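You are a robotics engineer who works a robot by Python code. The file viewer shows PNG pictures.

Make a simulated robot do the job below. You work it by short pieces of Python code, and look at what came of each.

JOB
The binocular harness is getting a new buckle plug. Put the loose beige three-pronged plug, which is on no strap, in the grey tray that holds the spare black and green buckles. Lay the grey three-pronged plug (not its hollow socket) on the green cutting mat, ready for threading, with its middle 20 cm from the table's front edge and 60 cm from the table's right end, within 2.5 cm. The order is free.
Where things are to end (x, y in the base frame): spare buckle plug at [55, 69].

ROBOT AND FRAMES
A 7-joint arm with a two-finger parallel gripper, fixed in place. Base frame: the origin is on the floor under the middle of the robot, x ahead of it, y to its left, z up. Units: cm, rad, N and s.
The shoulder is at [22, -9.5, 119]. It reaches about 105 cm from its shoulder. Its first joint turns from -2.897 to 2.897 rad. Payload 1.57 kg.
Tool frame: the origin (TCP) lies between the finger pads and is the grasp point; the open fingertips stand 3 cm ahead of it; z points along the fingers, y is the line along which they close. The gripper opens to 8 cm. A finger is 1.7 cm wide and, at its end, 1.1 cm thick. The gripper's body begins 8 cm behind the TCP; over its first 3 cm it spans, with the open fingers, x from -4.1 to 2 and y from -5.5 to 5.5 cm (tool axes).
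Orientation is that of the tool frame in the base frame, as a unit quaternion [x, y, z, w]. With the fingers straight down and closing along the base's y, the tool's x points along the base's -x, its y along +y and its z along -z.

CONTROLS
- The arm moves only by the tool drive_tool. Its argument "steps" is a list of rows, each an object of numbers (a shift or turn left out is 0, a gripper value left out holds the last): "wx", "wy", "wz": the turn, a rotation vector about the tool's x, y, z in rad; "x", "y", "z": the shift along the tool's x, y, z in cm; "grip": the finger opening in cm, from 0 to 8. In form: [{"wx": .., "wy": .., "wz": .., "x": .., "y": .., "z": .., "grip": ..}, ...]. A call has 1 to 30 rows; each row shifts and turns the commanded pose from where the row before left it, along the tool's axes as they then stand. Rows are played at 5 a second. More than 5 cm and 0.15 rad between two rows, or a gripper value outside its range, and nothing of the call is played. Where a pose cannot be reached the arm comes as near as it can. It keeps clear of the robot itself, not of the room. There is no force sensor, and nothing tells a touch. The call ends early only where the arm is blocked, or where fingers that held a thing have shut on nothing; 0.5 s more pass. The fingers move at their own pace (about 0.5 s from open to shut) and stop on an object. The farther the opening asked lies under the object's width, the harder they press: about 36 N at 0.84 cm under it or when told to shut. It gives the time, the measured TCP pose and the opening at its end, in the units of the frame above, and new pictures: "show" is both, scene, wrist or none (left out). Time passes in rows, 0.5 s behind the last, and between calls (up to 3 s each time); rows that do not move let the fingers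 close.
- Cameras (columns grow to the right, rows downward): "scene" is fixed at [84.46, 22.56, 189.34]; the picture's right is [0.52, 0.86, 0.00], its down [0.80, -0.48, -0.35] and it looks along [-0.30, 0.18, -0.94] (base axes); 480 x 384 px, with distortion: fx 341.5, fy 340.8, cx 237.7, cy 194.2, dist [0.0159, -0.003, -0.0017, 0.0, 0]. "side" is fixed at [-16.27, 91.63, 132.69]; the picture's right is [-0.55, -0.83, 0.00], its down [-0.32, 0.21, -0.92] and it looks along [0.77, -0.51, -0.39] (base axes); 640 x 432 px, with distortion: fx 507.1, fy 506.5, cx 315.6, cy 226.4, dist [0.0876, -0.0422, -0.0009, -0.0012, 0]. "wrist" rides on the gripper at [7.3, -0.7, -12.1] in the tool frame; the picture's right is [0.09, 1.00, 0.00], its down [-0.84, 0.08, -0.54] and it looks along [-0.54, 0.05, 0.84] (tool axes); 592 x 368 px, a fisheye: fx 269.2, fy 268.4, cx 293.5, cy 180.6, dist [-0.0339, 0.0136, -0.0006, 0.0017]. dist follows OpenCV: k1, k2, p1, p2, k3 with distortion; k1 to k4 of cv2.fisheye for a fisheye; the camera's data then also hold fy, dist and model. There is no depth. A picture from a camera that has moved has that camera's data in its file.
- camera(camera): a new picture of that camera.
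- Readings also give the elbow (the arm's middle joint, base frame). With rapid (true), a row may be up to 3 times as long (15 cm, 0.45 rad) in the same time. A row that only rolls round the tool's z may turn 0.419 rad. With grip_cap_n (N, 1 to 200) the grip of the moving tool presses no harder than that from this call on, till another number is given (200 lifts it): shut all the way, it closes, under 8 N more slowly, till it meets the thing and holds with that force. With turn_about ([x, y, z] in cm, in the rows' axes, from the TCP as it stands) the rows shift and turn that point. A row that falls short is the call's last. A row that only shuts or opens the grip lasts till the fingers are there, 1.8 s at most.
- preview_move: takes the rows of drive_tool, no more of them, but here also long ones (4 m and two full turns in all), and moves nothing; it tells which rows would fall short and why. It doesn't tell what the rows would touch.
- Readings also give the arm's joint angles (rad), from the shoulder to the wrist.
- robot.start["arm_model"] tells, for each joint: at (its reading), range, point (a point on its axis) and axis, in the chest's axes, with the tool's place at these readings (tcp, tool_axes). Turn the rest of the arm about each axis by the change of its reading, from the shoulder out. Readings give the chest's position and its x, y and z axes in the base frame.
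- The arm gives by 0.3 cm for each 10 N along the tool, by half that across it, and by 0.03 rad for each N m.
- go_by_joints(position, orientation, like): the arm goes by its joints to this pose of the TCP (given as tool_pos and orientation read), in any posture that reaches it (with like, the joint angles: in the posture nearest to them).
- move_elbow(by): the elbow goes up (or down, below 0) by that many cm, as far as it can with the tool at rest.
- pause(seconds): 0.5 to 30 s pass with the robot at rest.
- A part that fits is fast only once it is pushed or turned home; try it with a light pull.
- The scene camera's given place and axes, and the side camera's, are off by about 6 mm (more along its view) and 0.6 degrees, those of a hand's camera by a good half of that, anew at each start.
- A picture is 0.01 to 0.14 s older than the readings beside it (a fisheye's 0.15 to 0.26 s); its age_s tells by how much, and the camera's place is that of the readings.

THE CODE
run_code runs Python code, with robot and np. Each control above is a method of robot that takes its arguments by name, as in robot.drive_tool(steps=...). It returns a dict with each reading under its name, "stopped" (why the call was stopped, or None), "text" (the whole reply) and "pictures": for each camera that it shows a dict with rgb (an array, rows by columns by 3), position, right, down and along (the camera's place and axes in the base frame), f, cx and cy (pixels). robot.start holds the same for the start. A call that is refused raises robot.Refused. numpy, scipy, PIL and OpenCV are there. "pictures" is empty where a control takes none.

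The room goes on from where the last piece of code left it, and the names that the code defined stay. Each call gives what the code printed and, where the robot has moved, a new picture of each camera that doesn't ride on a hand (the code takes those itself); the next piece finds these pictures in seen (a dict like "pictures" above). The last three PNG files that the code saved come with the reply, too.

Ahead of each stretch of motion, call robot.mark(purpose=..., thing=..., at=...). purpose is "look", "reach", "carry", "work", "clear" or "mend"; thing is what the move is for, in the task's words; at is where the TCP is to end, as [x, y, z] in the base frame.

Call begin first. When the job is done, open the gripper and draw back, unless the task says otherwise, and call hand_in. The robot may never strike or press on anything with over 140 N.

Request:
begin()

```text
The code runs in /workdir/runs/start0.
time_s: 0.0
tool_pos: [41.03, 18.51, 117.46]
orientation: [0.0, 1.0, -0.001, 0.0]
width: 7.96
joint angles: [-0.944, -0.037, 0.03, 2.337, -0.26, 0.984, 0.712]
elbow: [23.56, -7.48, 162.44]
chest position: [22.17, -0.12, 118.88]
chest axes: [[1.0, 0.0004, -0.0007], [-0.0004, 1.0, 0.0001], [0.0007, -0.0001, 1.0]]
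at 0 s; pictures: scene, side
```

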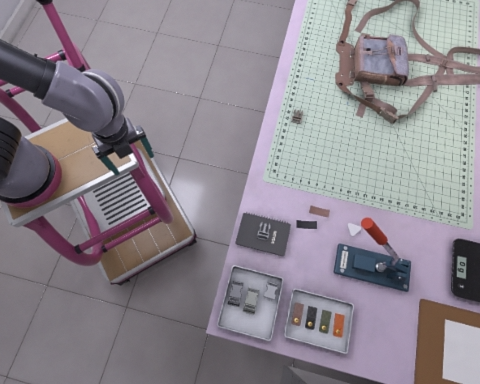

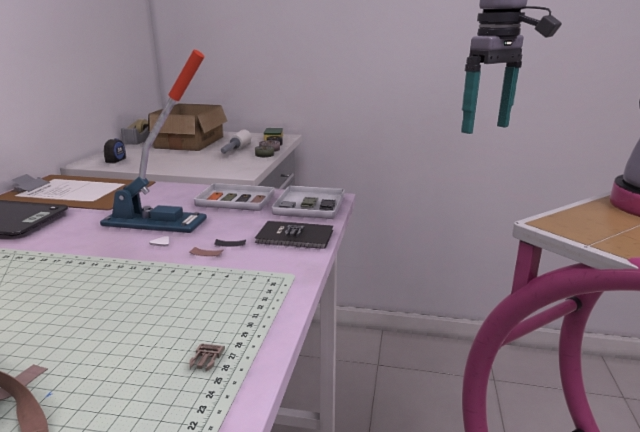

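```python
import cv2
from PIL import Image
print(robot.start.keys())
for k,v in robot.start.items():
    if k!='pictures': print(k, v)
P=robot.start['pictures']
for k,v in P.items():
    print(k,{a:b for a,b in v.items() if a!='rgb'})
def save(rgb,name,box=None,s=3):
    if box: rgb=rgb[box[1]:box[3],box[0]:box[2]]
    Image.fromarray(cv2.resize(np.asarray(rgb),None,fx=s,fy=s,interpolation=cv2.INTER_CUBIC)).save(name)
save(P['scene']['rgb'],'a.png',None,3)
save(P['side']['rgb'],'b.png',None,2.5)
w=robot.camera(camera='wrist')
print(w['text'])
save(w['pictures']['wrist']['rgb'],'c.png',None,2)
```

```text
dict_keys(['stopped', 'text', 'time_s', 'tool_pos', 'orientation', 'width', 'joint angles', 'elbow', 'chest position', 'chest axes', 'pictures', 'arm_model'])
stopped None
text time_s: 0.0
tool_pos: [41.03, 18.51, 117.46]
orientation: [0.0, 1.0, -0.001, 0.0]
width: 7.96
joint angles: [-0.944, -0.037, 0.03, 2.337, -0.26, 0.984, 0.712]
elbow: [23.56, -7.48, 162.44]
chest position: [22.17, -0.12, 118.88]
chest axes: [[1.0, 0.0004, -0.0007], [-0.0004, 1.0, 0.0001], [0.0007, -0.0001, 1.0]]
time_s 0.0
tool_pos [41.03, 18.51, 117.46]
orientation [0.0, 1.0, -0.001, 0.0]
width 7.96
joint angles [-0.944, -0.037, 0.03, 2.337, -0.26, 0.984, 0.712]
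elbow [23.56, -7.48, 162.44]
chest position [22.17, -0.12, 118.88]
chest axes [[1.0, 0.0004, -0.0007], [-0.0004, 1.0, 0.0001], [0.0007, -0.0001, 1.0]]
arm_model {'at': [-0.9451, -0.03735, 0.03002, 2.33647, -0.26023, 0.98367, 0.71175], 'range': [[-2.86234, 2.86234], [-1.46608, 2.05949], [-2.56563, 2.56563], [0.03491, 2.56563], [-2.86234, 2.86234], [-2.86234, 2.86234], [-3.00197, 3.00197]], 'point': [[-0.07, -9.48, -14.94], [-0.08, -9.48, 0.06], [-0.38, -9.87, 13.09], [1.21, -7.43, 43.65], [7.9, 2.42, 38.47], [18.9, 18.59, 21.03], [18.91, 18.59, 14.03]], 'axis': [[0.0007, -0.0001, -1.0], [-0.8105, 0.5857, -0.0007], [-0.0225, -0.0301, 0.9993], [-0.8277, 0.5611, -0.0018], [0.4198, 0.6172, -0.6655], [-0.5656, 0.6553, -0.5007], [0.0006, -0.0003, -1.0]], 'slides': [False, False, False, False, False, False, False], 'tcp': [18.92, 18.58, -1.47], 'tool_axes': [[-1.0, -0.0005, -0.0006], [-0.0005, 1.0, -0.0003], [0.0006, -0.0003, -1.0]]}
scene {'position': array([ 84.46,  22.56, 189.34]), 'right': array([0.5162, 0.8565, 0.    ]), 'down': array([ 0.8035, -0.4842, -0.3464]), 'along': array([-0.2967,  0.1788, -0.9381]), 'f': 341.5, 'cx': 237.7, 'cy': 194.2, 'fy': 340.8, 'dist': array([ 0.0159, -0.003 , -0.0017,  0.    ,  0.    ]), 'model': 'radial', 'age_s': 0.085}
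wrist {'position': array([ 33.77,  17.86, 129.51]), 'right': array([-0.0921,  0.9958, -0.001 ]), 'down': array([0.8372, 0.0779, 0.5414]), 'along': array([ 0.5392,  0.0491, -0.8407]), 'f': 269.2, 'cx': 293.5, 'cy': 180.6, 'fy': 268.4, 'dist': array([-0.0339,  0.0136, -0.0006,  0.0017]), 'model': 'fisheye', 'age_s': 0.188}
side {'position': array([-16.27,  91.63, 132.69]), 'right': array([-0.5514, -0.8342,  0.    ]), 'down': array([-0.3213,  0.2124, -0.9228]), 'along': array([ 0.7698, -0.5089, -0.3852]), 'f': 507.1, 'cx': 315.6, 'cy': 226.4, 'fy': 506.5, 'dist': array([ 0.0876, -0.0422, -0.0009, -0.0012,  0.    ]), 'model': 'radial', 'age_s': 0.089}
taken
at 0 s; pictures: a.png, b.png, c.png
```

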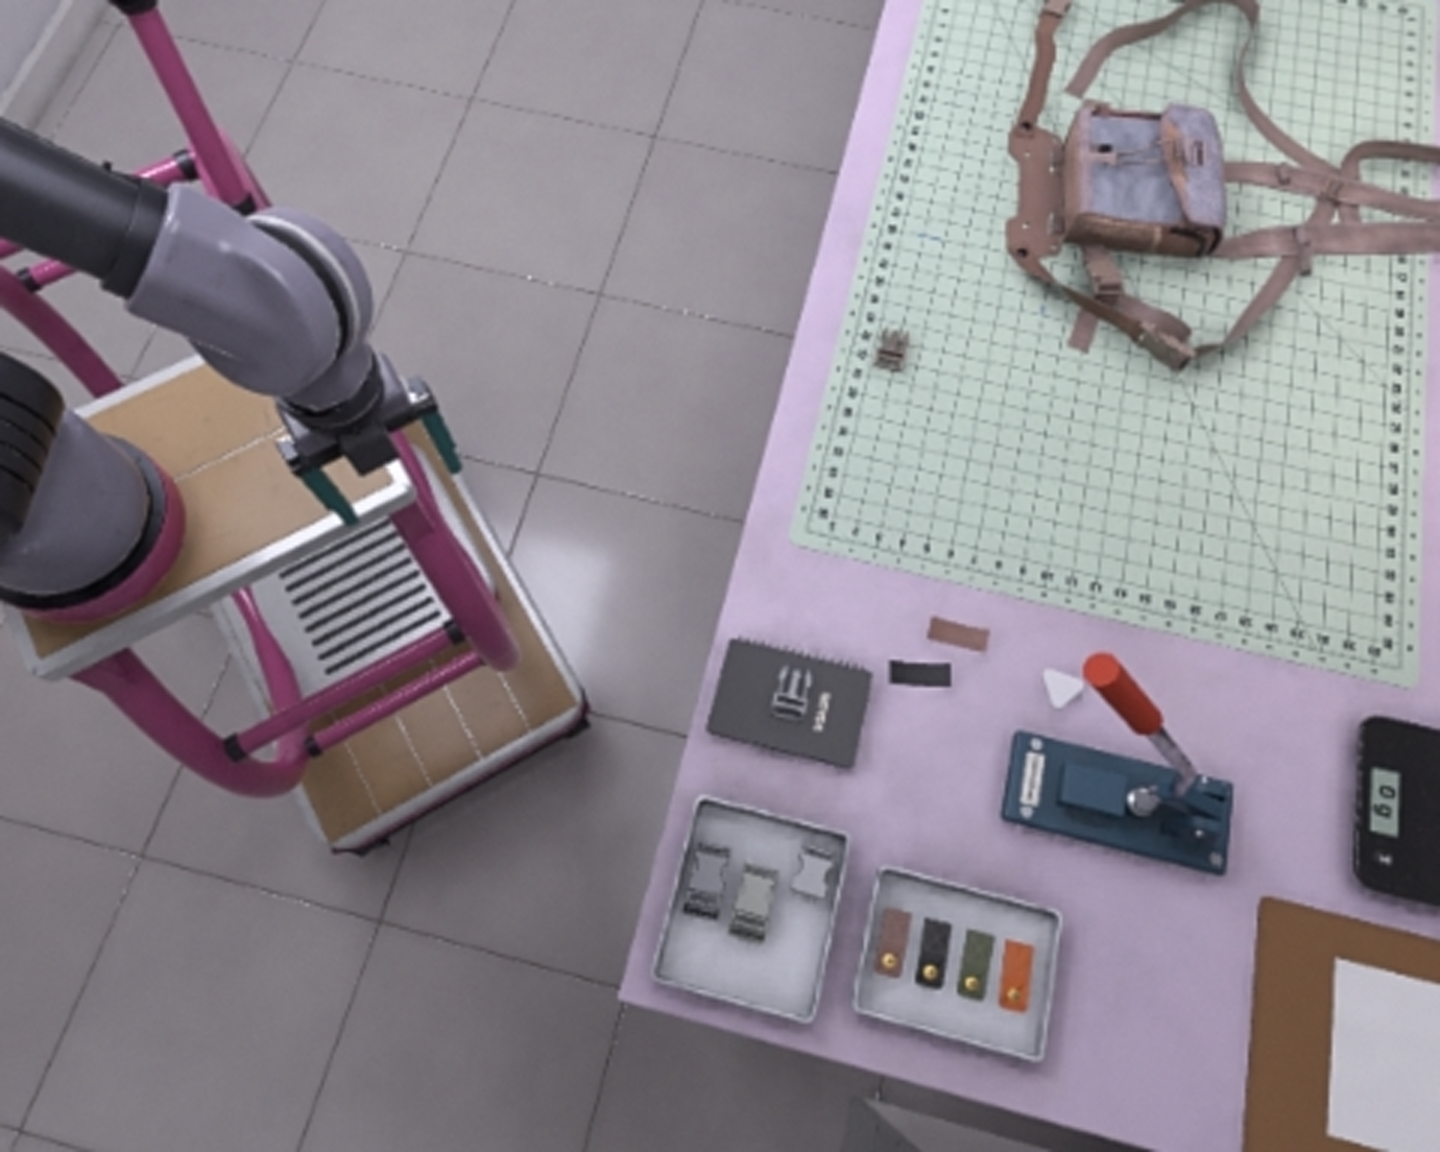

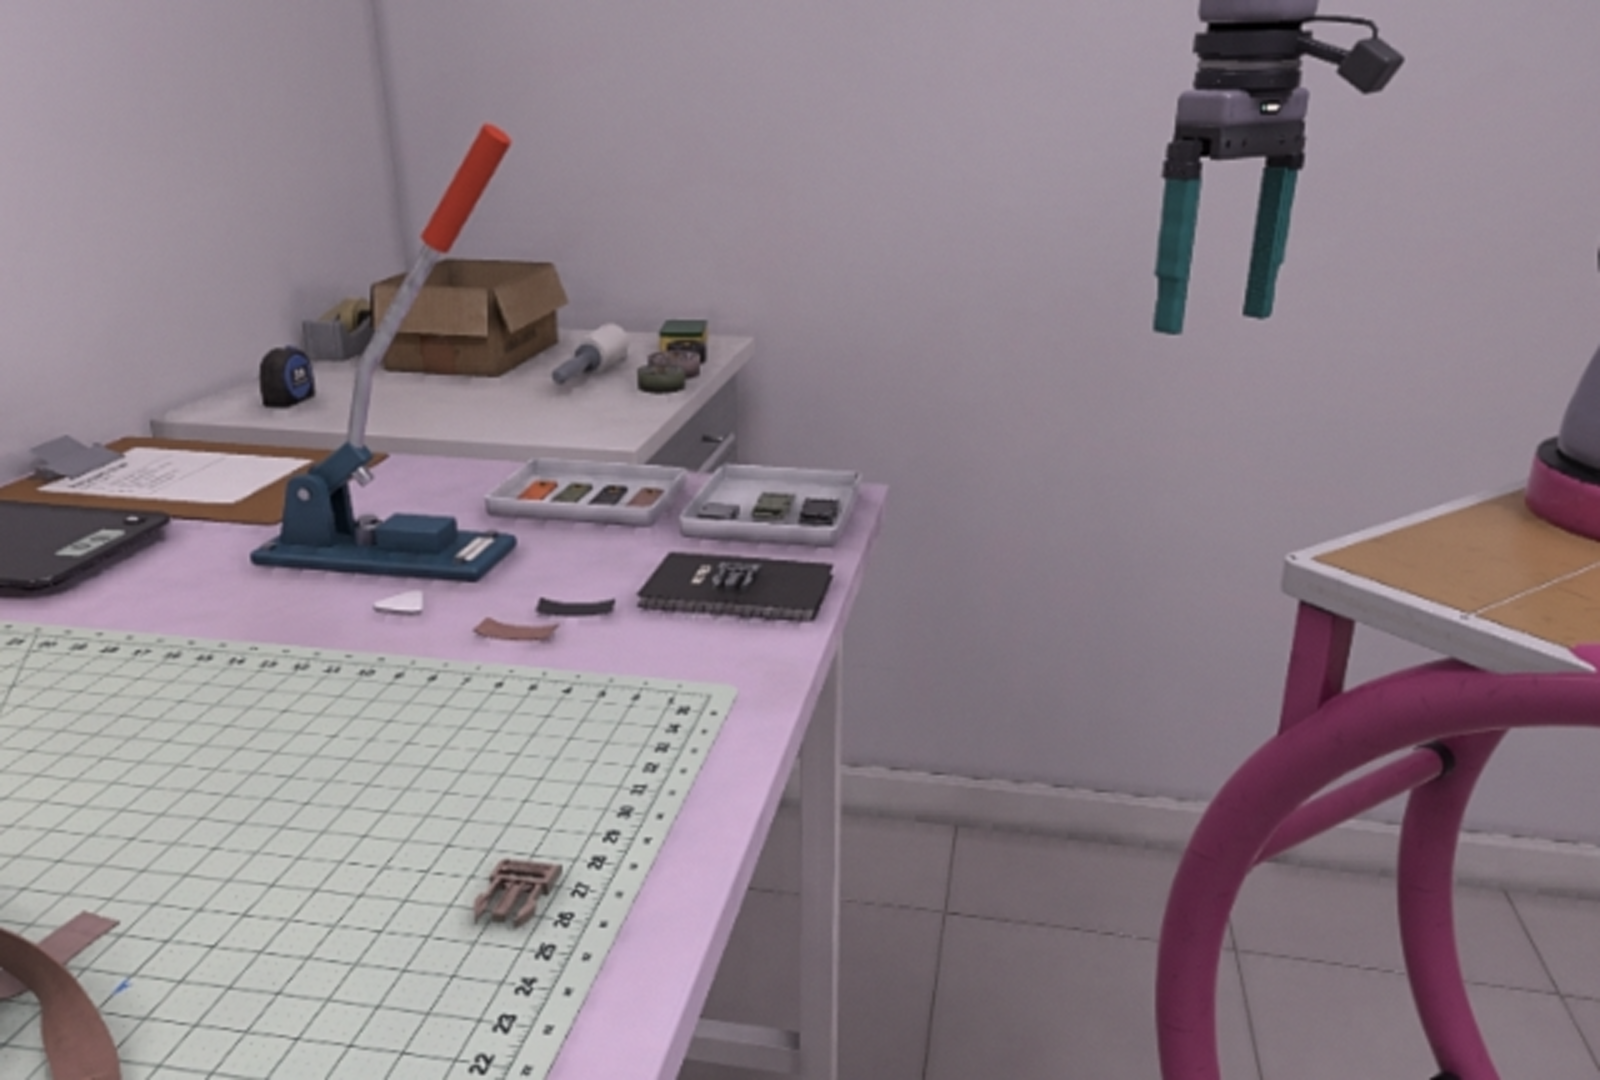

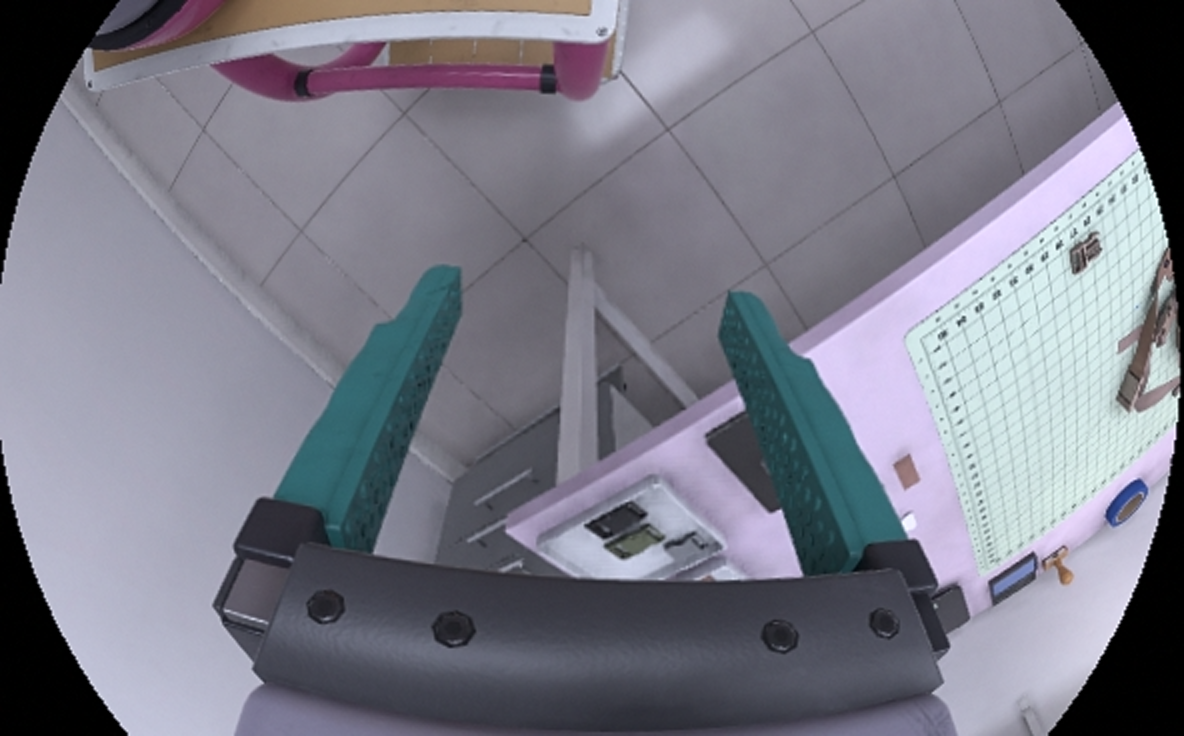

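```python
from scipy.spatial.transform import Rotation as Rot
def ray(c,u,v):
    K=np.array([[c['f'],0,c['cx']],[0,c['fy'],c['cy']],[0,0,1.]])
    p=np.array([[[u,v]]],float)
    if c['model']=='fisheye': q=cv2.fisheye.undistortPoints(p,K,np.array(c['dist'],float))
    else: q=cv2.undistortPoints(p,K,np.array(c['dist'],float))
    x,y=q.ravel()
    d=x*np.array(c['right'])+y*np.array(c['down'])+np.array(c['along'])
    return np.array(c['position'],float),d/np.linalg.norm(d)
def onz(c,u,v,z):
    o,d=ray(c,u,v); return o+d*(z-o[2])/d[2]
def proj(c,p):
    p=np.atleast_2d(np.array(p,float))-np.array(c['position'])
    q=p@np.array([c['right'],c['down'],c['along']]).T
    K=np.array([[c['f'],0,c['cx']],[0,c['fy'],c['cy']],[0,0,1.]])
    if c['model']=='fisheye': r,_=cv2.fisheye.projectPoints(q.reshape(-1,1,3),np.zeros(3),np.zeros(3),K,np.array(c['dist'],float))
    else: r,_=cv2.projectPoints(q.reshape(-1,1,3),np.zeros(3),np.zeros(3),K,np.array(c['dist'],float))
    return r.reshape(-1,2)
def tri(*obs):
    A=np.zeros((3,3));b=np.zeros(3);rs=[]
    for c,u,v in obs:
        o,d=ray(c,u,v);M=np.eye(3)-np.outer(d,d);A+=M;b+=M@o;rs.append((o,M))
    p=np.linalg.solve(A,b)
    return p,[float(np.linalg.norm(M@(p-o))) for o,M in rs]
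S0,D0,W0=P['scene'],P['side'],w['pictures']['wrist']
def up(u,v,s): return ((u+.5)/s-.5,(v+.5)/s-.5)
np.set_printoptions(precision=2,suppress=True)
feats={'corner':((620,999),(889,485),(507,530)),'mat':((790,541),(740,686),(903,335)),'beige':((893,351),(516,890),(1085,251)),'grey':((792,692),(735,575),None),'scrap':((958,634),(516,630),(906,471)),'chalk':((1062,687),(405,602),None)}
for k,(a,b,c) in feats.items():
    o=[(S0,*up(*a,3)),(D0,*up(*b,2.5))]
    print(k,tri(*o))
    if c: print('   ',tri(*o,(W0,*up(*c,2))), tri(o[0],(W0,*up(*c,2))))
save(S0['rgb'],'a.png',(195,195,365,365),7)
save(D0['rgb'],'b.png',(180,170,370,290),7)
save(S0['rgb'],'c.png',(260,70,420,210),7)
```

```text
corner (array([82.83, 13.66, 89.5 ]), [0.021172301191930556, 0.02117230119194331])
    (array([83.  , 13.41, 89.69]), [0.30838801463795334, 0.2944208665018875, 0.5120900896185387]) (array([82.82, 13.38, 90.24]), [0.32567216322714376, 0.3256721632271467])
mat (array([52.88, 50.54, 89.93]), [0.3057500003167577, 0.30575000031677263])
    (array([53.06, 50.43, 89.92]), [0.3611085730210977, 0.3230290389788792, 0.22612311005504562]) (array([53.19, 50.59, 89.9 ]), [0.24463434363450215, 0.24463434363452208])
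beige (array([39.44, 72.82, 90.12]), [0.30271725016890166, 0.3027172501688825])
    (array([39.41, 72.87, 90.28]), [0.2662962437275969, 0.37649434868590936, 0.189721936793988]) (array([39.5 , 73.13, 90.23]), [0.1028479976766152, 0.10284799767661464])
grey (array([67.17, 41.91, 91.44]), [0.012565079121299453, 0.012565079121265458])
scrap (array([70.47, 59.91, 89.83]), [0.011383601559759008, 0.011383601559742662])
    (array([70.72, 59.8 , 90.  ]), [0.21982075228246079, 0.2759158495563548, 0.38809918009834776]) (array([70.66, 59.5 , 90.57]), [0.1534666807121503, 0.1534666807121438])
chalk (array([80.31, 65.43, 89.92]), [0.06207758846259552, 0.062077588462613145])
at 0 s; pictures: a.png, b.png, c.png
```

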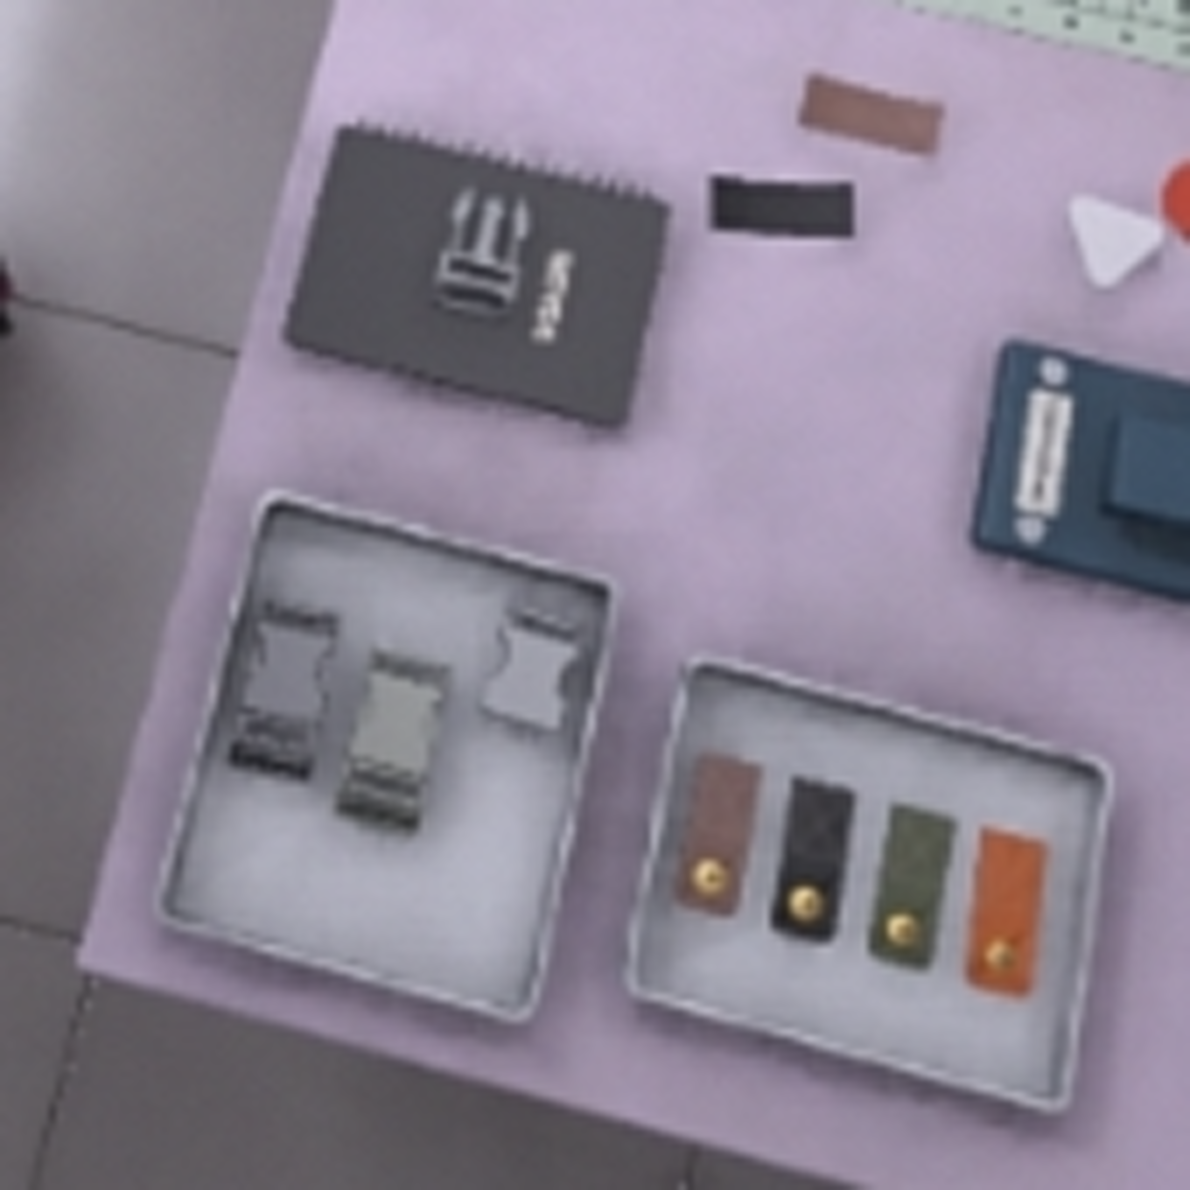

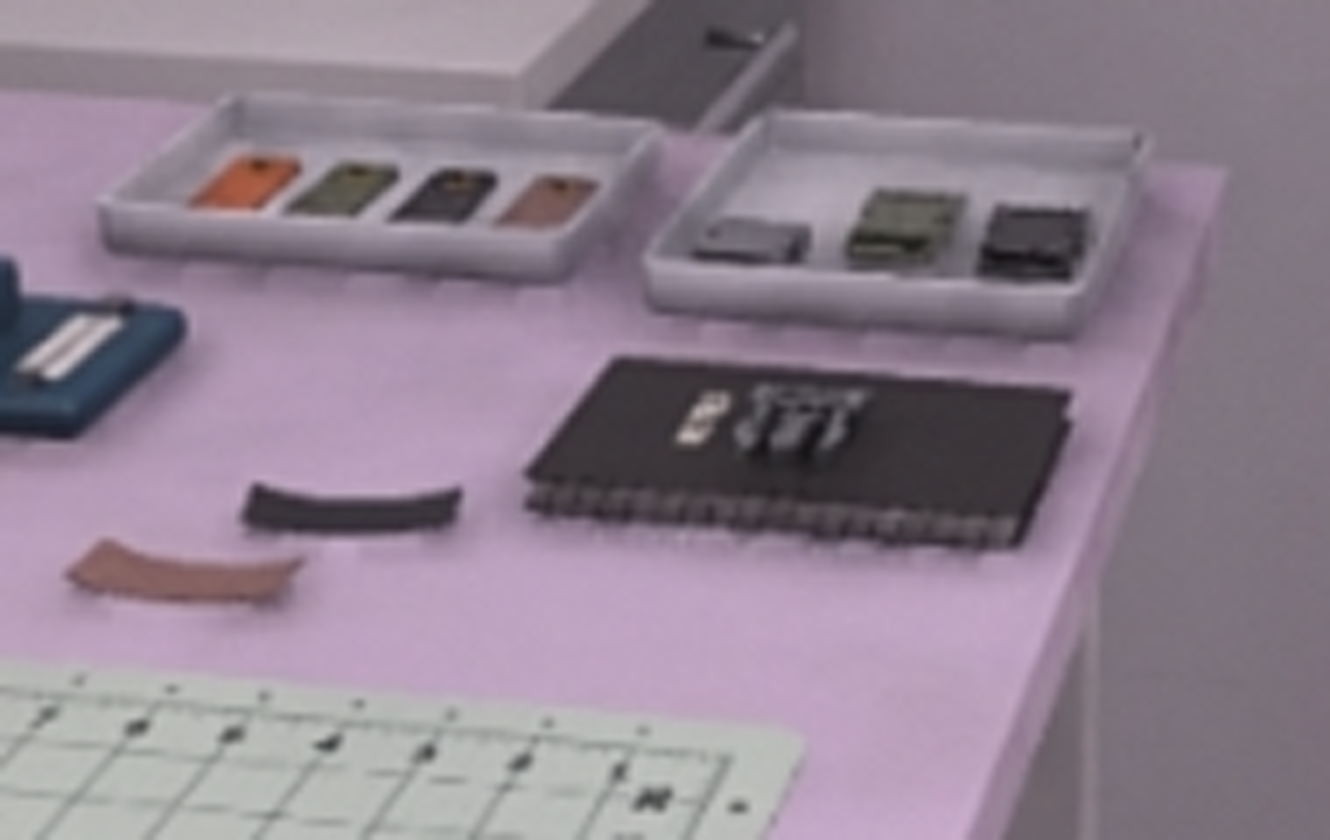

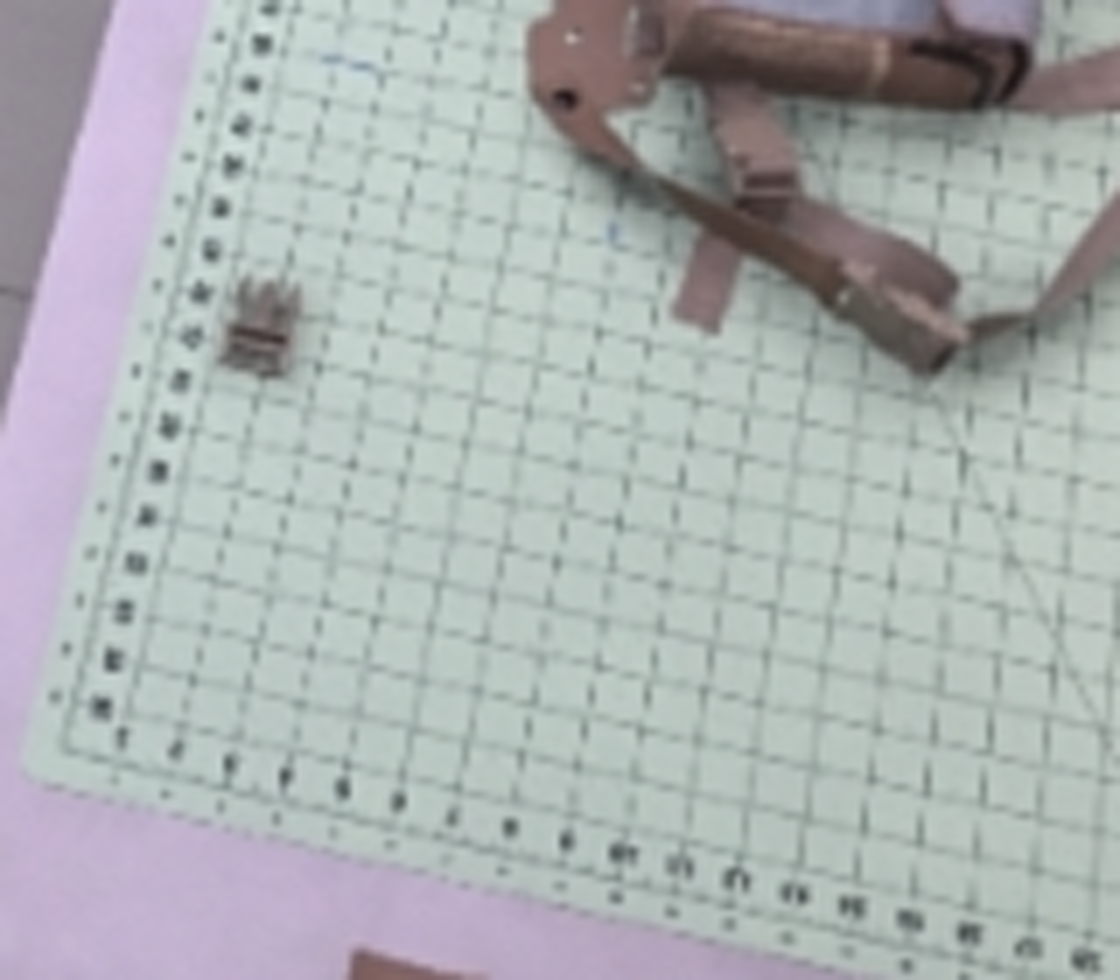

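```python
zt=89.7
C=onz(S0,*up(620,999,3),zt);F=onz(S0,*up(885,0,3),zt);E=onz(S0,*up(1200,1150,3),zt)
print(C,F,E)
ef=(F-C)/np.linalg.norm(F-C);ee=(E-C)/np.linalg.norm(E-C)
print(ef,ee,ef@ee,np.degrees(np.arctan2(ef[1],ef[0])),np.degrees(np.arctan2(ee[1],ee[0])))
print('target',C+60*ef+20*ee)
C2=onz(D0,*up(889,485,2.5),zt);F2=onz(D0,*up(654,1079,2.5),zt);print(C2,F2,np.degrees(np.arctan2(*(F2-C2)[1::-1])))
def ortho(c,cen,z,half=6,n=720,ang=0,grid=True):
    # picture's right = heading ang in base, up = ang+90
    a=np.radians(ang);ex=np.array([np.cos(a),np.sin(a)]);ey=np.array([-np.sin(a),np.cos(a)])
    g=(np.arange(n)+.5)/n*2*half-half
    U,V=np.meshgrid(g,-g)
    xy=np.array(cen[:2])+U[...,None]*ex+V[...,None]*ey
    pts=np.concatenate([xy.reshape(-1,2),np.full((n*n,1),z)],1)
    uv=proj(c,pts).reshape(n,n,2).astype(np.float32)
    im=cv2.remap(np.asarray(c['rgb']),uv[...,0],uv[...,1],cv2.INTER_CUBIC)
    if grid:
        for i in range(-int(half),int(half)+1):
            for j in range(-int(half),int(half)+1):
                cv2.circle(im,(int((i+half)/2/half*n),int((j+half)/2/half*n)),3 if i==j==0 else 1,(255,0,0) if i==0 or j==0 else (255,255,0),-1)
    return im
Image.fromarray(np.hstack([ortho(c,[39.4,72.9],90.6,5,500) for c in (S0,D0,W0)])).save('a.png')
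Image.fromarray(np.hstack([ortho(c,[67.2,41.9],91.6,5,500) for c in (S0,D0)])).save('b.png')
Image.fromarray(ortho(S0,[65,50],90,45,1080,grid=False)).save('c.png')
def s7(u,v): a,b=up(u,v,7); return a+195,b+195
def d7(u,v): a,b=up(u,v,7); return a+180,b+170
for n_,a,b in [('nb1',(283,340),(1072,390)),('nb2',(625,428),(612,355)),('nb3',(670,203),(522,473)),('nb4',(338,125),(1022,515)),('t1',(158,917),(1148,130)),('t2',(530,1022),(768,110)),('t3',(618,580),(645,262)),('t4',(265,492),(1085,290)),('green',(397,735),(905,212)),('black',(285,685),(1035,228)),('socket',(535,668),(755,235))]:
    print(n_,tri((S0,*s7(*a)),(D0,*d7(*b))))
print('lever',tri((S0,*up(1100,668,3)),(D0,*up(495,133,2.5))))
```

```text
[82.82 13.66 89.7 ] [ -5.   102.44  89.7 ] [118.88  50.4   89.7 ]
[-0.7   0.71  0.  ] [0.7  0.71 0.  ] 0.014904853735437852 134.6862372993417 45.54025413526999
target [54.63 70.59 89.7 ]
[82.38 14.03 89.7 ] [23.63 72.46 89.7 ] 135.15740118160403
nb1 (array([65.98, 32.8 , 90.77]), [0.02301961439235457, 0.023019614392354094])
nb2 (array([76.45, 43.08, 90.68]), [0.11522727587463878, 0.11522727587465217])
nb3 (array([69.42, 49.93, 90.88]), [0.02289505696304466, 0.02289505696304936])
nb4 (array([59.09, 39.55, 90.86]), [0.09533242883484783, 0.09533242883482786])
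t1 (array([82.9 , 17.29, 91.68]), [0.16041102720360884, 0.16041102720359995])
t2 (array([93.27, 27.37, 91.42]), [0.08406794128910478, 0.08406794128909852])
t3 (array([81.4 , 39.22, 91.49]), [0.03854249366237611, 0.038542493662355876])
t4 (array([71.07, 28.81, 91.61]), [0.06432501377162869, 0.06432501377161531])
green (array([81.91, 28.58, 91.01]), [0.09778575418706222, 0.09778575418705347])
black (array([78.01, 25.78, 91.04]), [0.09438338529169056, 0.09438338529170524])
socket (array([82.49, 34.47, 91.17]), [0.05733516017448466, 0.05733516017447657])
lever (array([ 82.13,  53.26, 125.38]), [0.2075546588388342, 0.2075546588388262])
at 0 s; pictures: a.png, b.png, c.png
```

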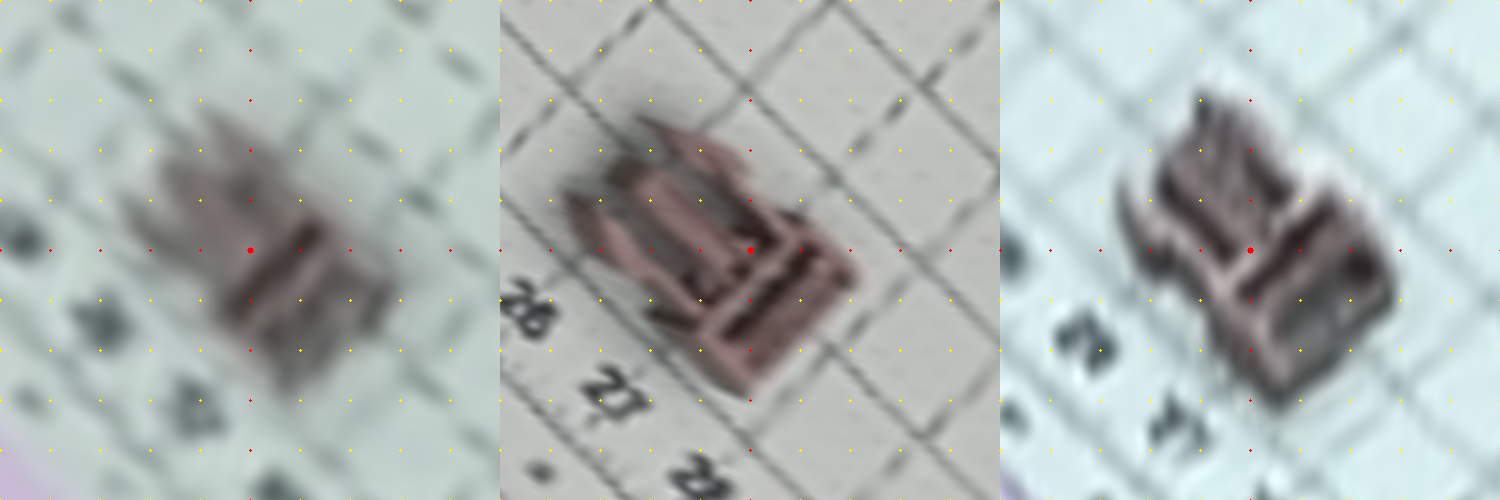

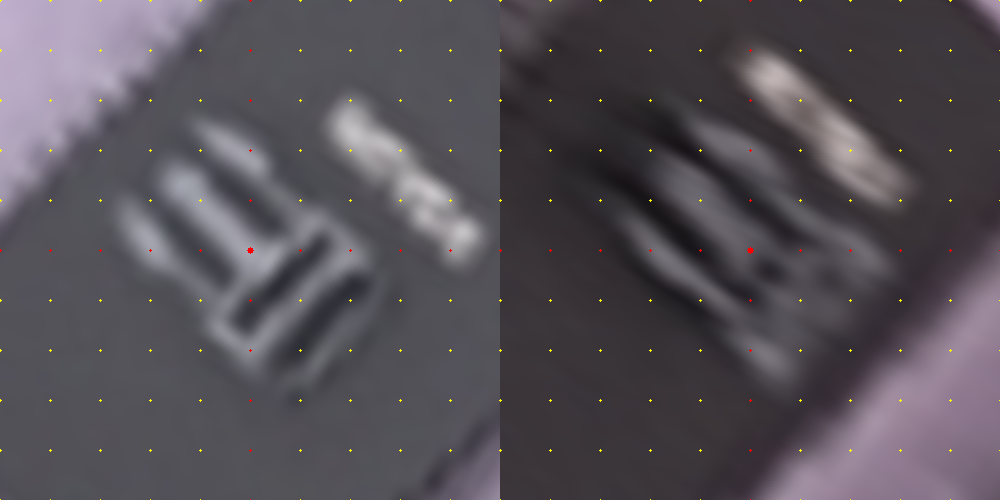

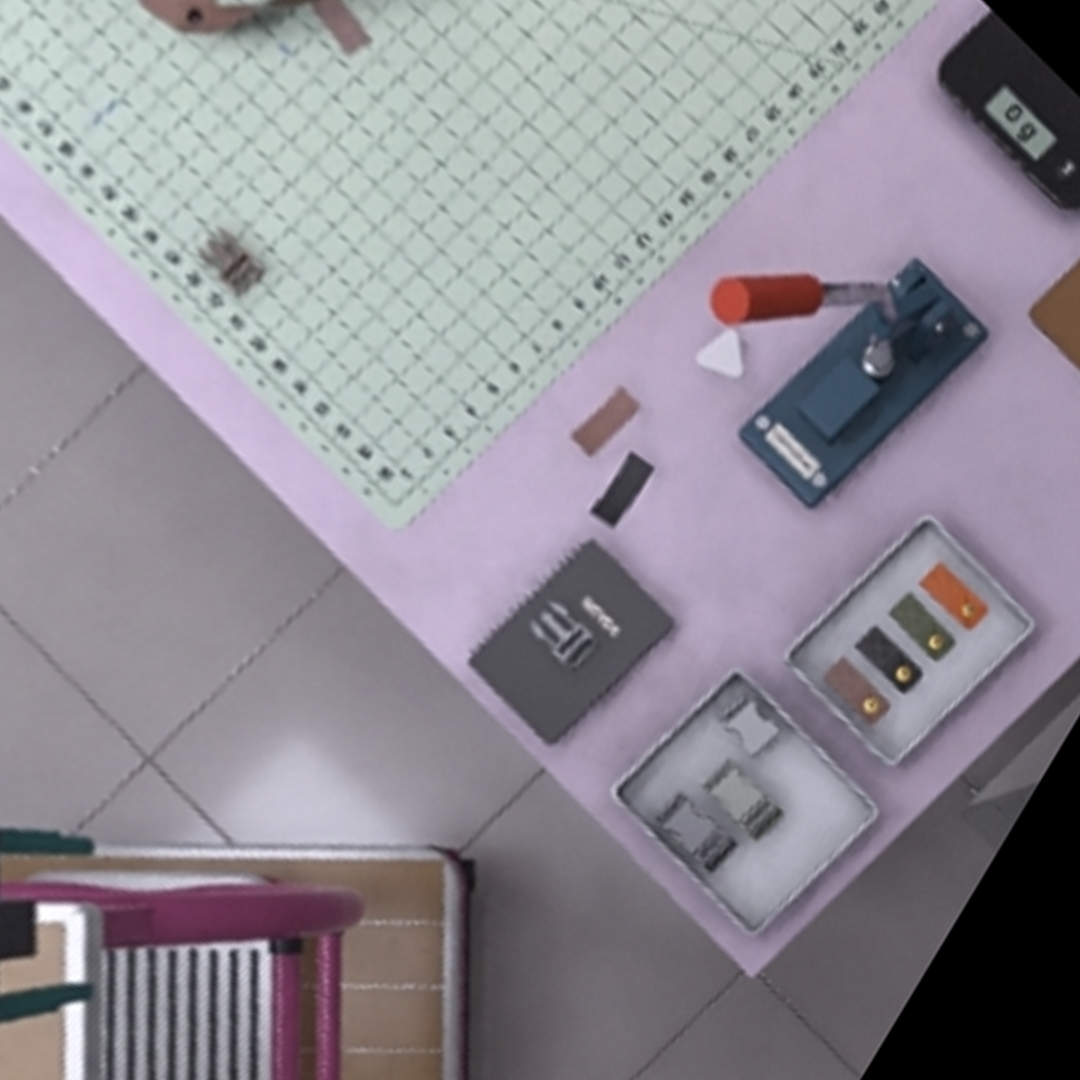

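```python
from scipy.spatial.transform import Slerp
def RH(h,th):
    h,th=np.radians([h,th])
    z=np.array([np.sin(th)*np.cos(h),np.sin(th)*np.sin(h),-np.cos(th)]);x=np.array([np.cos(th)*np.cos(h),np.cos(th)*np.sin(h),np.sin(th)])
    return Rot.from_matrix(np.c_[x,np.cross(z,x),z])
cmd=[np.array(robot.start['tool_pos']),Rot.from_quat(robot.start['orientation'])]
def rows_for(poses,start=None):
    p,R=start or cmd;rows=[]
    for q in poses:
        d=R.inv().apply(np.array(q[0])-p);wv=(R.inv()*q[1]).as_rotvec()
        r=dict(x=d[0],y=d[1],z=d[2],wx=wv[0],wy=wv[1],wz=wv[2])
        if len(q)>2 and q[2] is not None: r['grip']=q[2]
        rows.append({k:float(round(v,5)) for k,v in r.items()});p,R=np.array(q[0],float),q[1]
    return rows
def tcp_for(tip,R): return np.array(tip,float)-R.apply([0,0,3.])
for th in (15,18,22,26):
    print('=====',th)
    Rg=RH(136,th);Rp=RH(110,th);Rb=RH(135,th)
    seq=[(tcp_for([67.8,41.2,100],Rg),Rg),(tcp_for([67.8,41.2,91.3],Rg),Rg),(tcp_for([67.8,41.2,98],Rg),Rg),(tcp_for([55.3,68.2,97],Rp),Rp),(tcp_for([55.3,68.2,90.4],Rp),Rp),(tcp_for([55.3,68.2,97],Rp),Rp),(tcp_for([40,72,97],Rb),Rb),(tcp_for([40,72,90.4],Rb),Rb),(tcp_for([40,72,98],Rb),Rb),(tcp_for([88,26,98],Rb),Rb),(tcp_for([88,26,90.4],Rb),Rb)]
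    print([round(float(np.linalg.norm(p-R.apply([0,0,22.5])-[22.1,-9.6,118.9])),1) for p,R in seq])
    try: print(robot.preview_move(steps=rows_for(seq))['text'])
    except robot.Refused as e: print(e)
im=cv2.resize(W0['rgb'],None,fx=4,fy=4,interpolation=cv2.INTER_CUBIC)
Rt=cmd[1]
for sy in(-1,1):
    for x in(-.85,.85):
        for y in (3.98,5.08):
            uv=proj(W0,cmd[0]+Rt.apply([x,sy*y,3]))[0];cv2.circle(im,tuple(int(round(t)) for t in (uv+.5)*4-.5),3,(255,0,0),-1)
Image.fromarray(im[400:1200,500:1900]).save('a.png')
```

```text
===== 15
[68.7, 68.5, 68.5, 79.9, 80.0, 79.9, 80.2, 80.3, 80.3, 77.1, 77.1]
every row is in reach
===== 18
[68.7, 68.6, 68.6, 79.1, 79.1, 79.1, 79.6, 79.7, 79.6, 77.6, 77.6]
every row is in reach
===== 22
[68.8, 68.8, 68.7, 77.9, 78.0, 77.9, 78.8, 79.0, 78.8, 78.2, 78.3]
every row is in reach
===== 26
[69.0, 69.0, 68.9, 76.8, 77.0, 76.8, 78.1, 78.3, 78.1, 78.9, 79.0]
every row is in reach
at 0 s; pictures: scene, side, a.png
```

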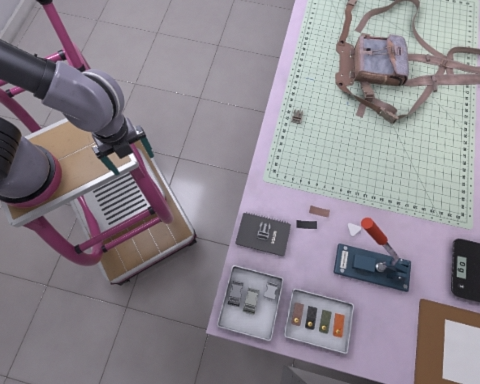

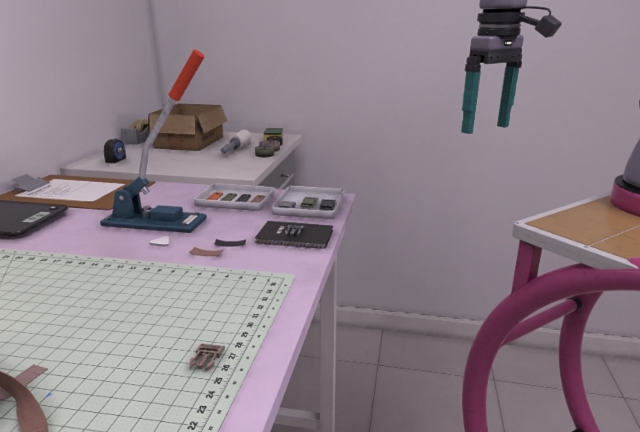

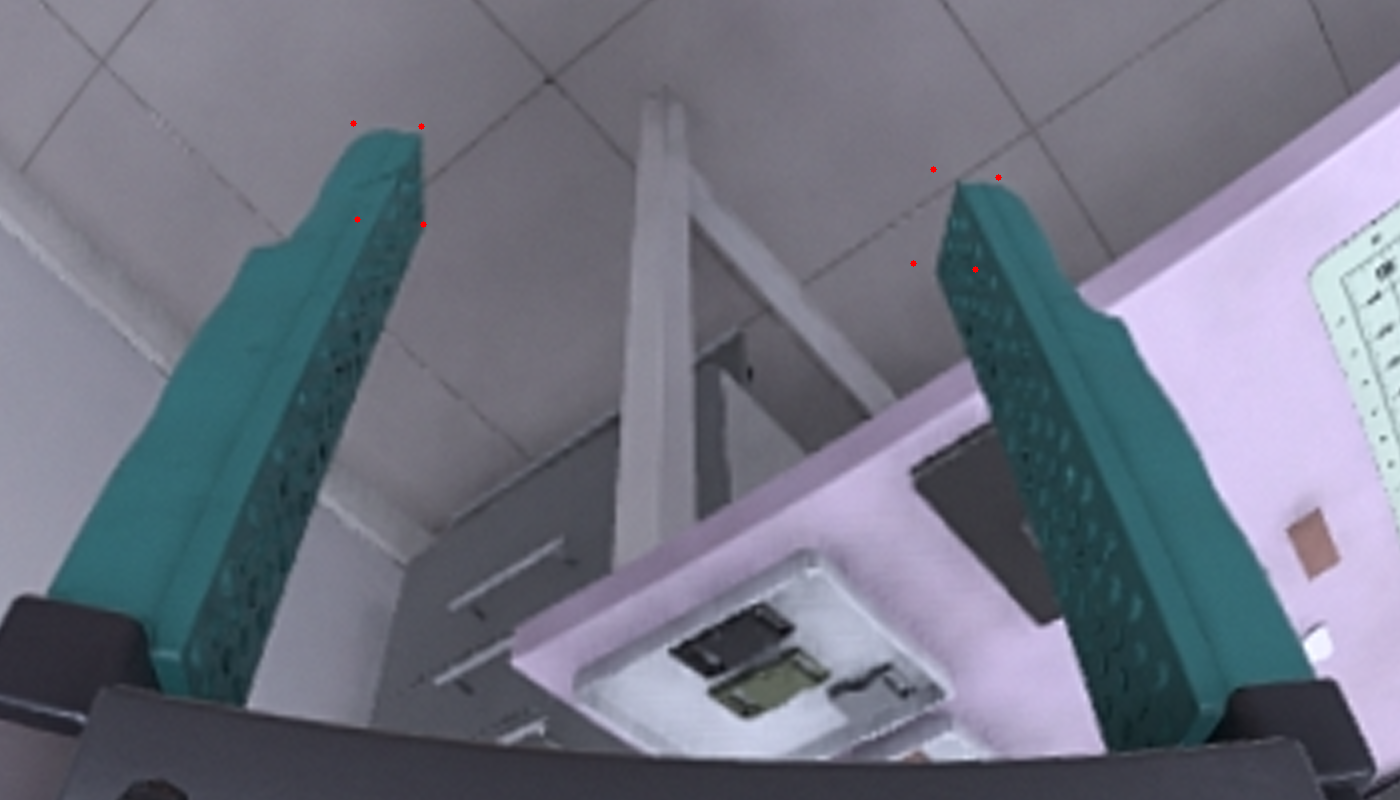

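```python
from math import comb
def path(ctrl,R1,g0=None,g1=None,vmax=4.2,wmax=0.12,rot=(0,1),gr=(0,1),nmin=3,start=None):
    p0,R0=start or cmd
    pts=np.array([p0]+[np.array(c,float) for c in ctrl]);k=len(pts)-1
    t=np.linspace(0,1,400)
    B=sum(comb(k,i)*(t**i*(1-t)**(k-i))[:,None]*pts[i] for i in range(k+1))
    s=np.r_[0,np.cumsum(np.linalg.norm(np.diff(B,axis=0),axis=1))];L=s[-1]
    sl=Slerp([0,1],Rot.concatenate([R0,R1]));ang=(R0.inv()*R1).magnitude()
    for n in range(nmin,31):
        tt=(np.arange(n)+.5)/n;v=np.sin(np.pi/2*np.clip(np.minimum(tt,1-tt)/.3,0,1));u=np.cumsum(v)/v.sum()
        ur=np.clip((u-rot[0])/(rot[1]-rot[0]),0,1)
        if np.diff(np.r_[0,u]).max()*L<=vmax and np.diff(np.r_[0,ur]).max()*ang<=wmax: break
    out=[]
    for a,b in zip(u,ur):
        g=None if g1 is None else g0+(g1-g0)*float(np.clip((a-gr[0])/(gr[1]-gr[0]),0,1))
        out.append((np.array([np.interp(a*L,s,B[:,j]) for j in range(3)]),sl(min(b,1.)),g))
    return out
log=[]
def go(poses,**kw):
    r=robot.drive_tool(steps=rows_for(poses),**kw)
    cmd[0],cmd[1]=np.array(poses[-1][0],float),poses[-1][1]
    print(r['text']);print('stopped',r['stopped'],'err',np.array(r['tool_pos'])-cmd[0],np.degrees((cmd[1].inv()*Rot.from_quat(r['orientation'])).as_rotvec()))
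    log.append(r);return r
def wr(): return robot.camera(camera='wrist')['pictures']['wrist']
TH=16
Rg=RH(136,TH)
pre=tcp_for([67.9,41.1,91.3],Rg)-Rg.apply([0,0,11])
ps=path([[58,30,117],pre+[0,-1,7],pre],Rg,7.96,5.6,gr=(.3,.8),rot=(0,.9))
print(len(ps),robot.preview_move(steps=rows_for(ps))['text'])
robot.mark(purpose='reach',thing='grey three-pronged plug',at=[float(v) for v in tcp_for([67.9,41.1,91.3],Rg)])
r1=go(ps);W1=wr()
save(W1['rgb'],'a.png',None,2.5)
Image.fromarray(ortho(W1,[67.2,41.9],91.8,5,800)).save('b.png')
```

```text
13 every row is in reach
time_s: 3.9
tool_pos: [70.68, 38.51, 104.82]
orientation: [0.372, 0.917, 0.054, -0.131]
width: 5.51
joint angles: [-0.726, 0.829, -0.066, 1.358, 0.059, 1.203, 0.902]
elbow: [48.16, 13.44, 145.54]
joints allow a turn about the tool's z of: [3.491, -4.538]
chest position: [22.13, 0.05, 118.89]
chest axes: [[1.0, 0.0, -0.001], [0.0, 1.0, -0.0004], [0.001, 0.0004, 1.0]]
stopped None err [0.   0.09 0.06] [-0.14  0.3   0.14]
at 4 s; pictures: scene, side, a.png, b.png
```

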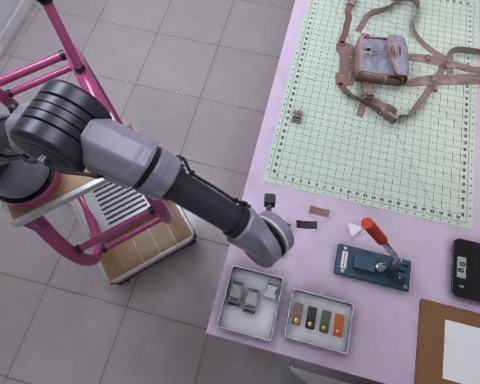

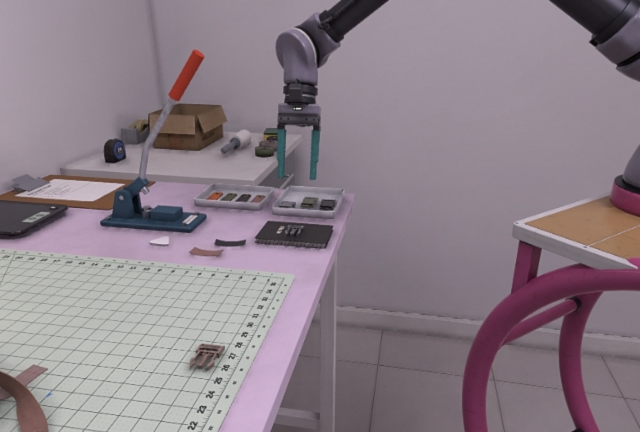

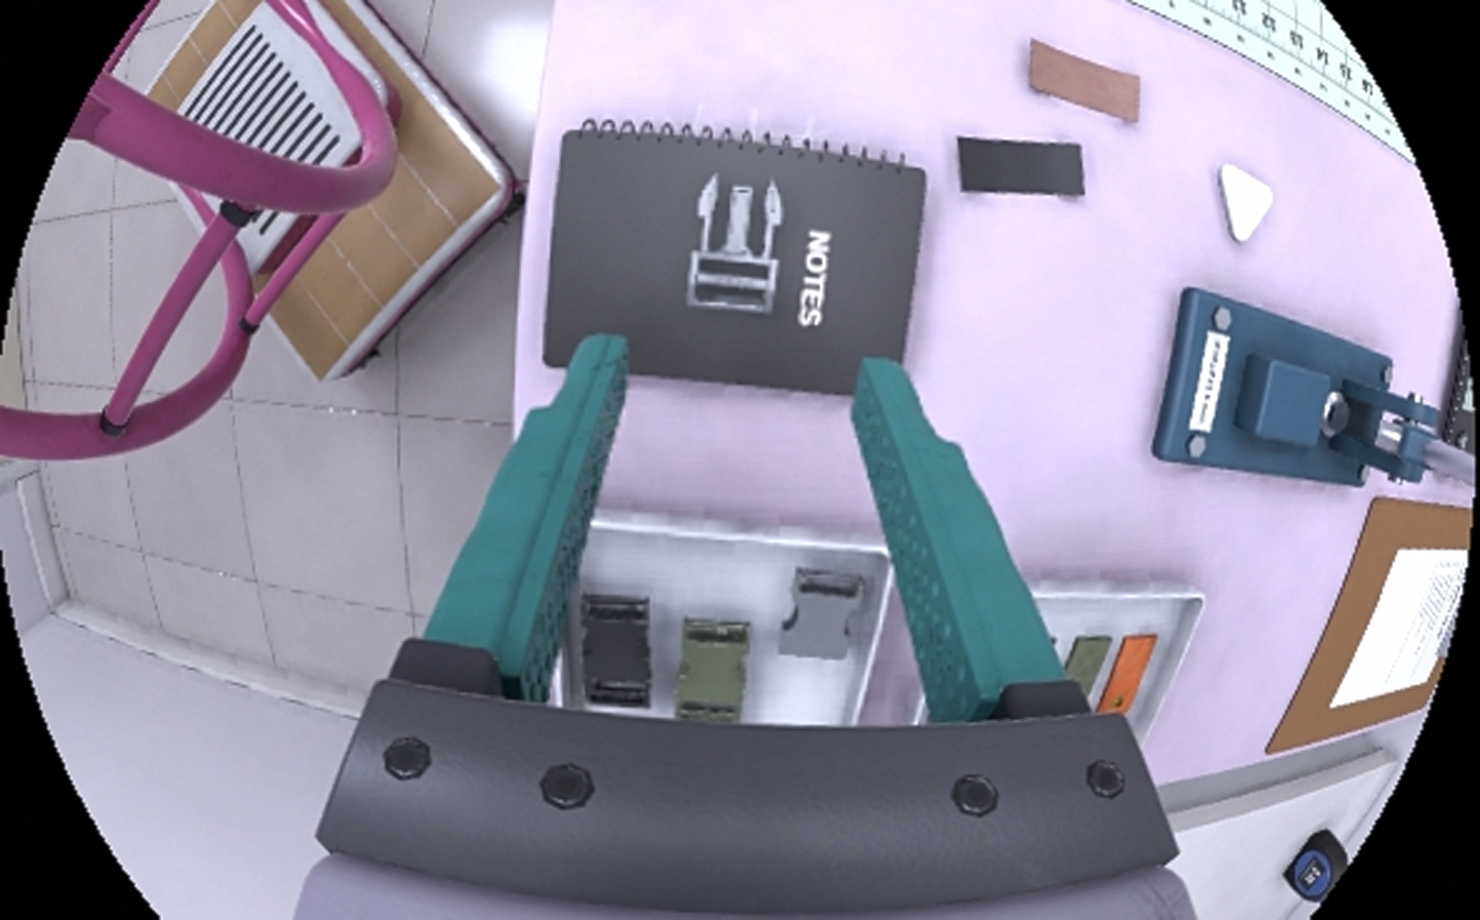

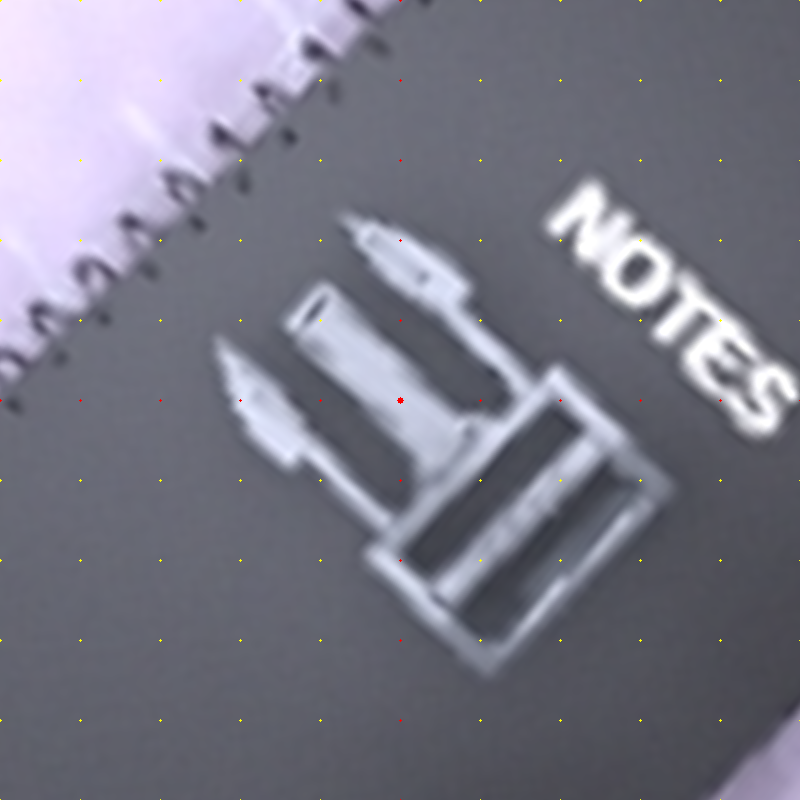

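```python
S1,D1=seen['scene'],seen['side']
def pose(r): return np.array(r['tool_pos']),Rot.from_quat(r['orientation'])
def fingov(c,r,box,s=10):
    im=cv2.resize(np.asarray(c['rgb'])[box[1]:box[3],box[0]:box[2]],None,fx=s,fy=s,interpolation=cv2.INTER_CUBIC)
    p,R=pose(r);h=r['width']/2
    for sy in(-1,1):
        for x in(-.85,.85):
            for y in (h,h+1.1):
                uv=proj(c,p+R.apply([x,sy*y,3]))[0]-box[:2];cv2.circle(im,tuple(int(round(t)) for t in (uv+.5)*s-.5),2,(255,0,0) if x>0 else (255,255,0),-1)
    return im
Image.fromarray(np.hstack([fingov(D0,robot.start,(450,90,525,145)),fingov(D1,r1,(262,140,337,195))])).save('a.png')
Image.fromarray(fingov(S0,robot.start,(90,125,170,185))).save('b.png')
Image.fromarray(fingov(W1,r1,(205,40,385,190),7)).save('c.png')
```

```text
at 4 s; pictures: a.png, b.png, c.png
```

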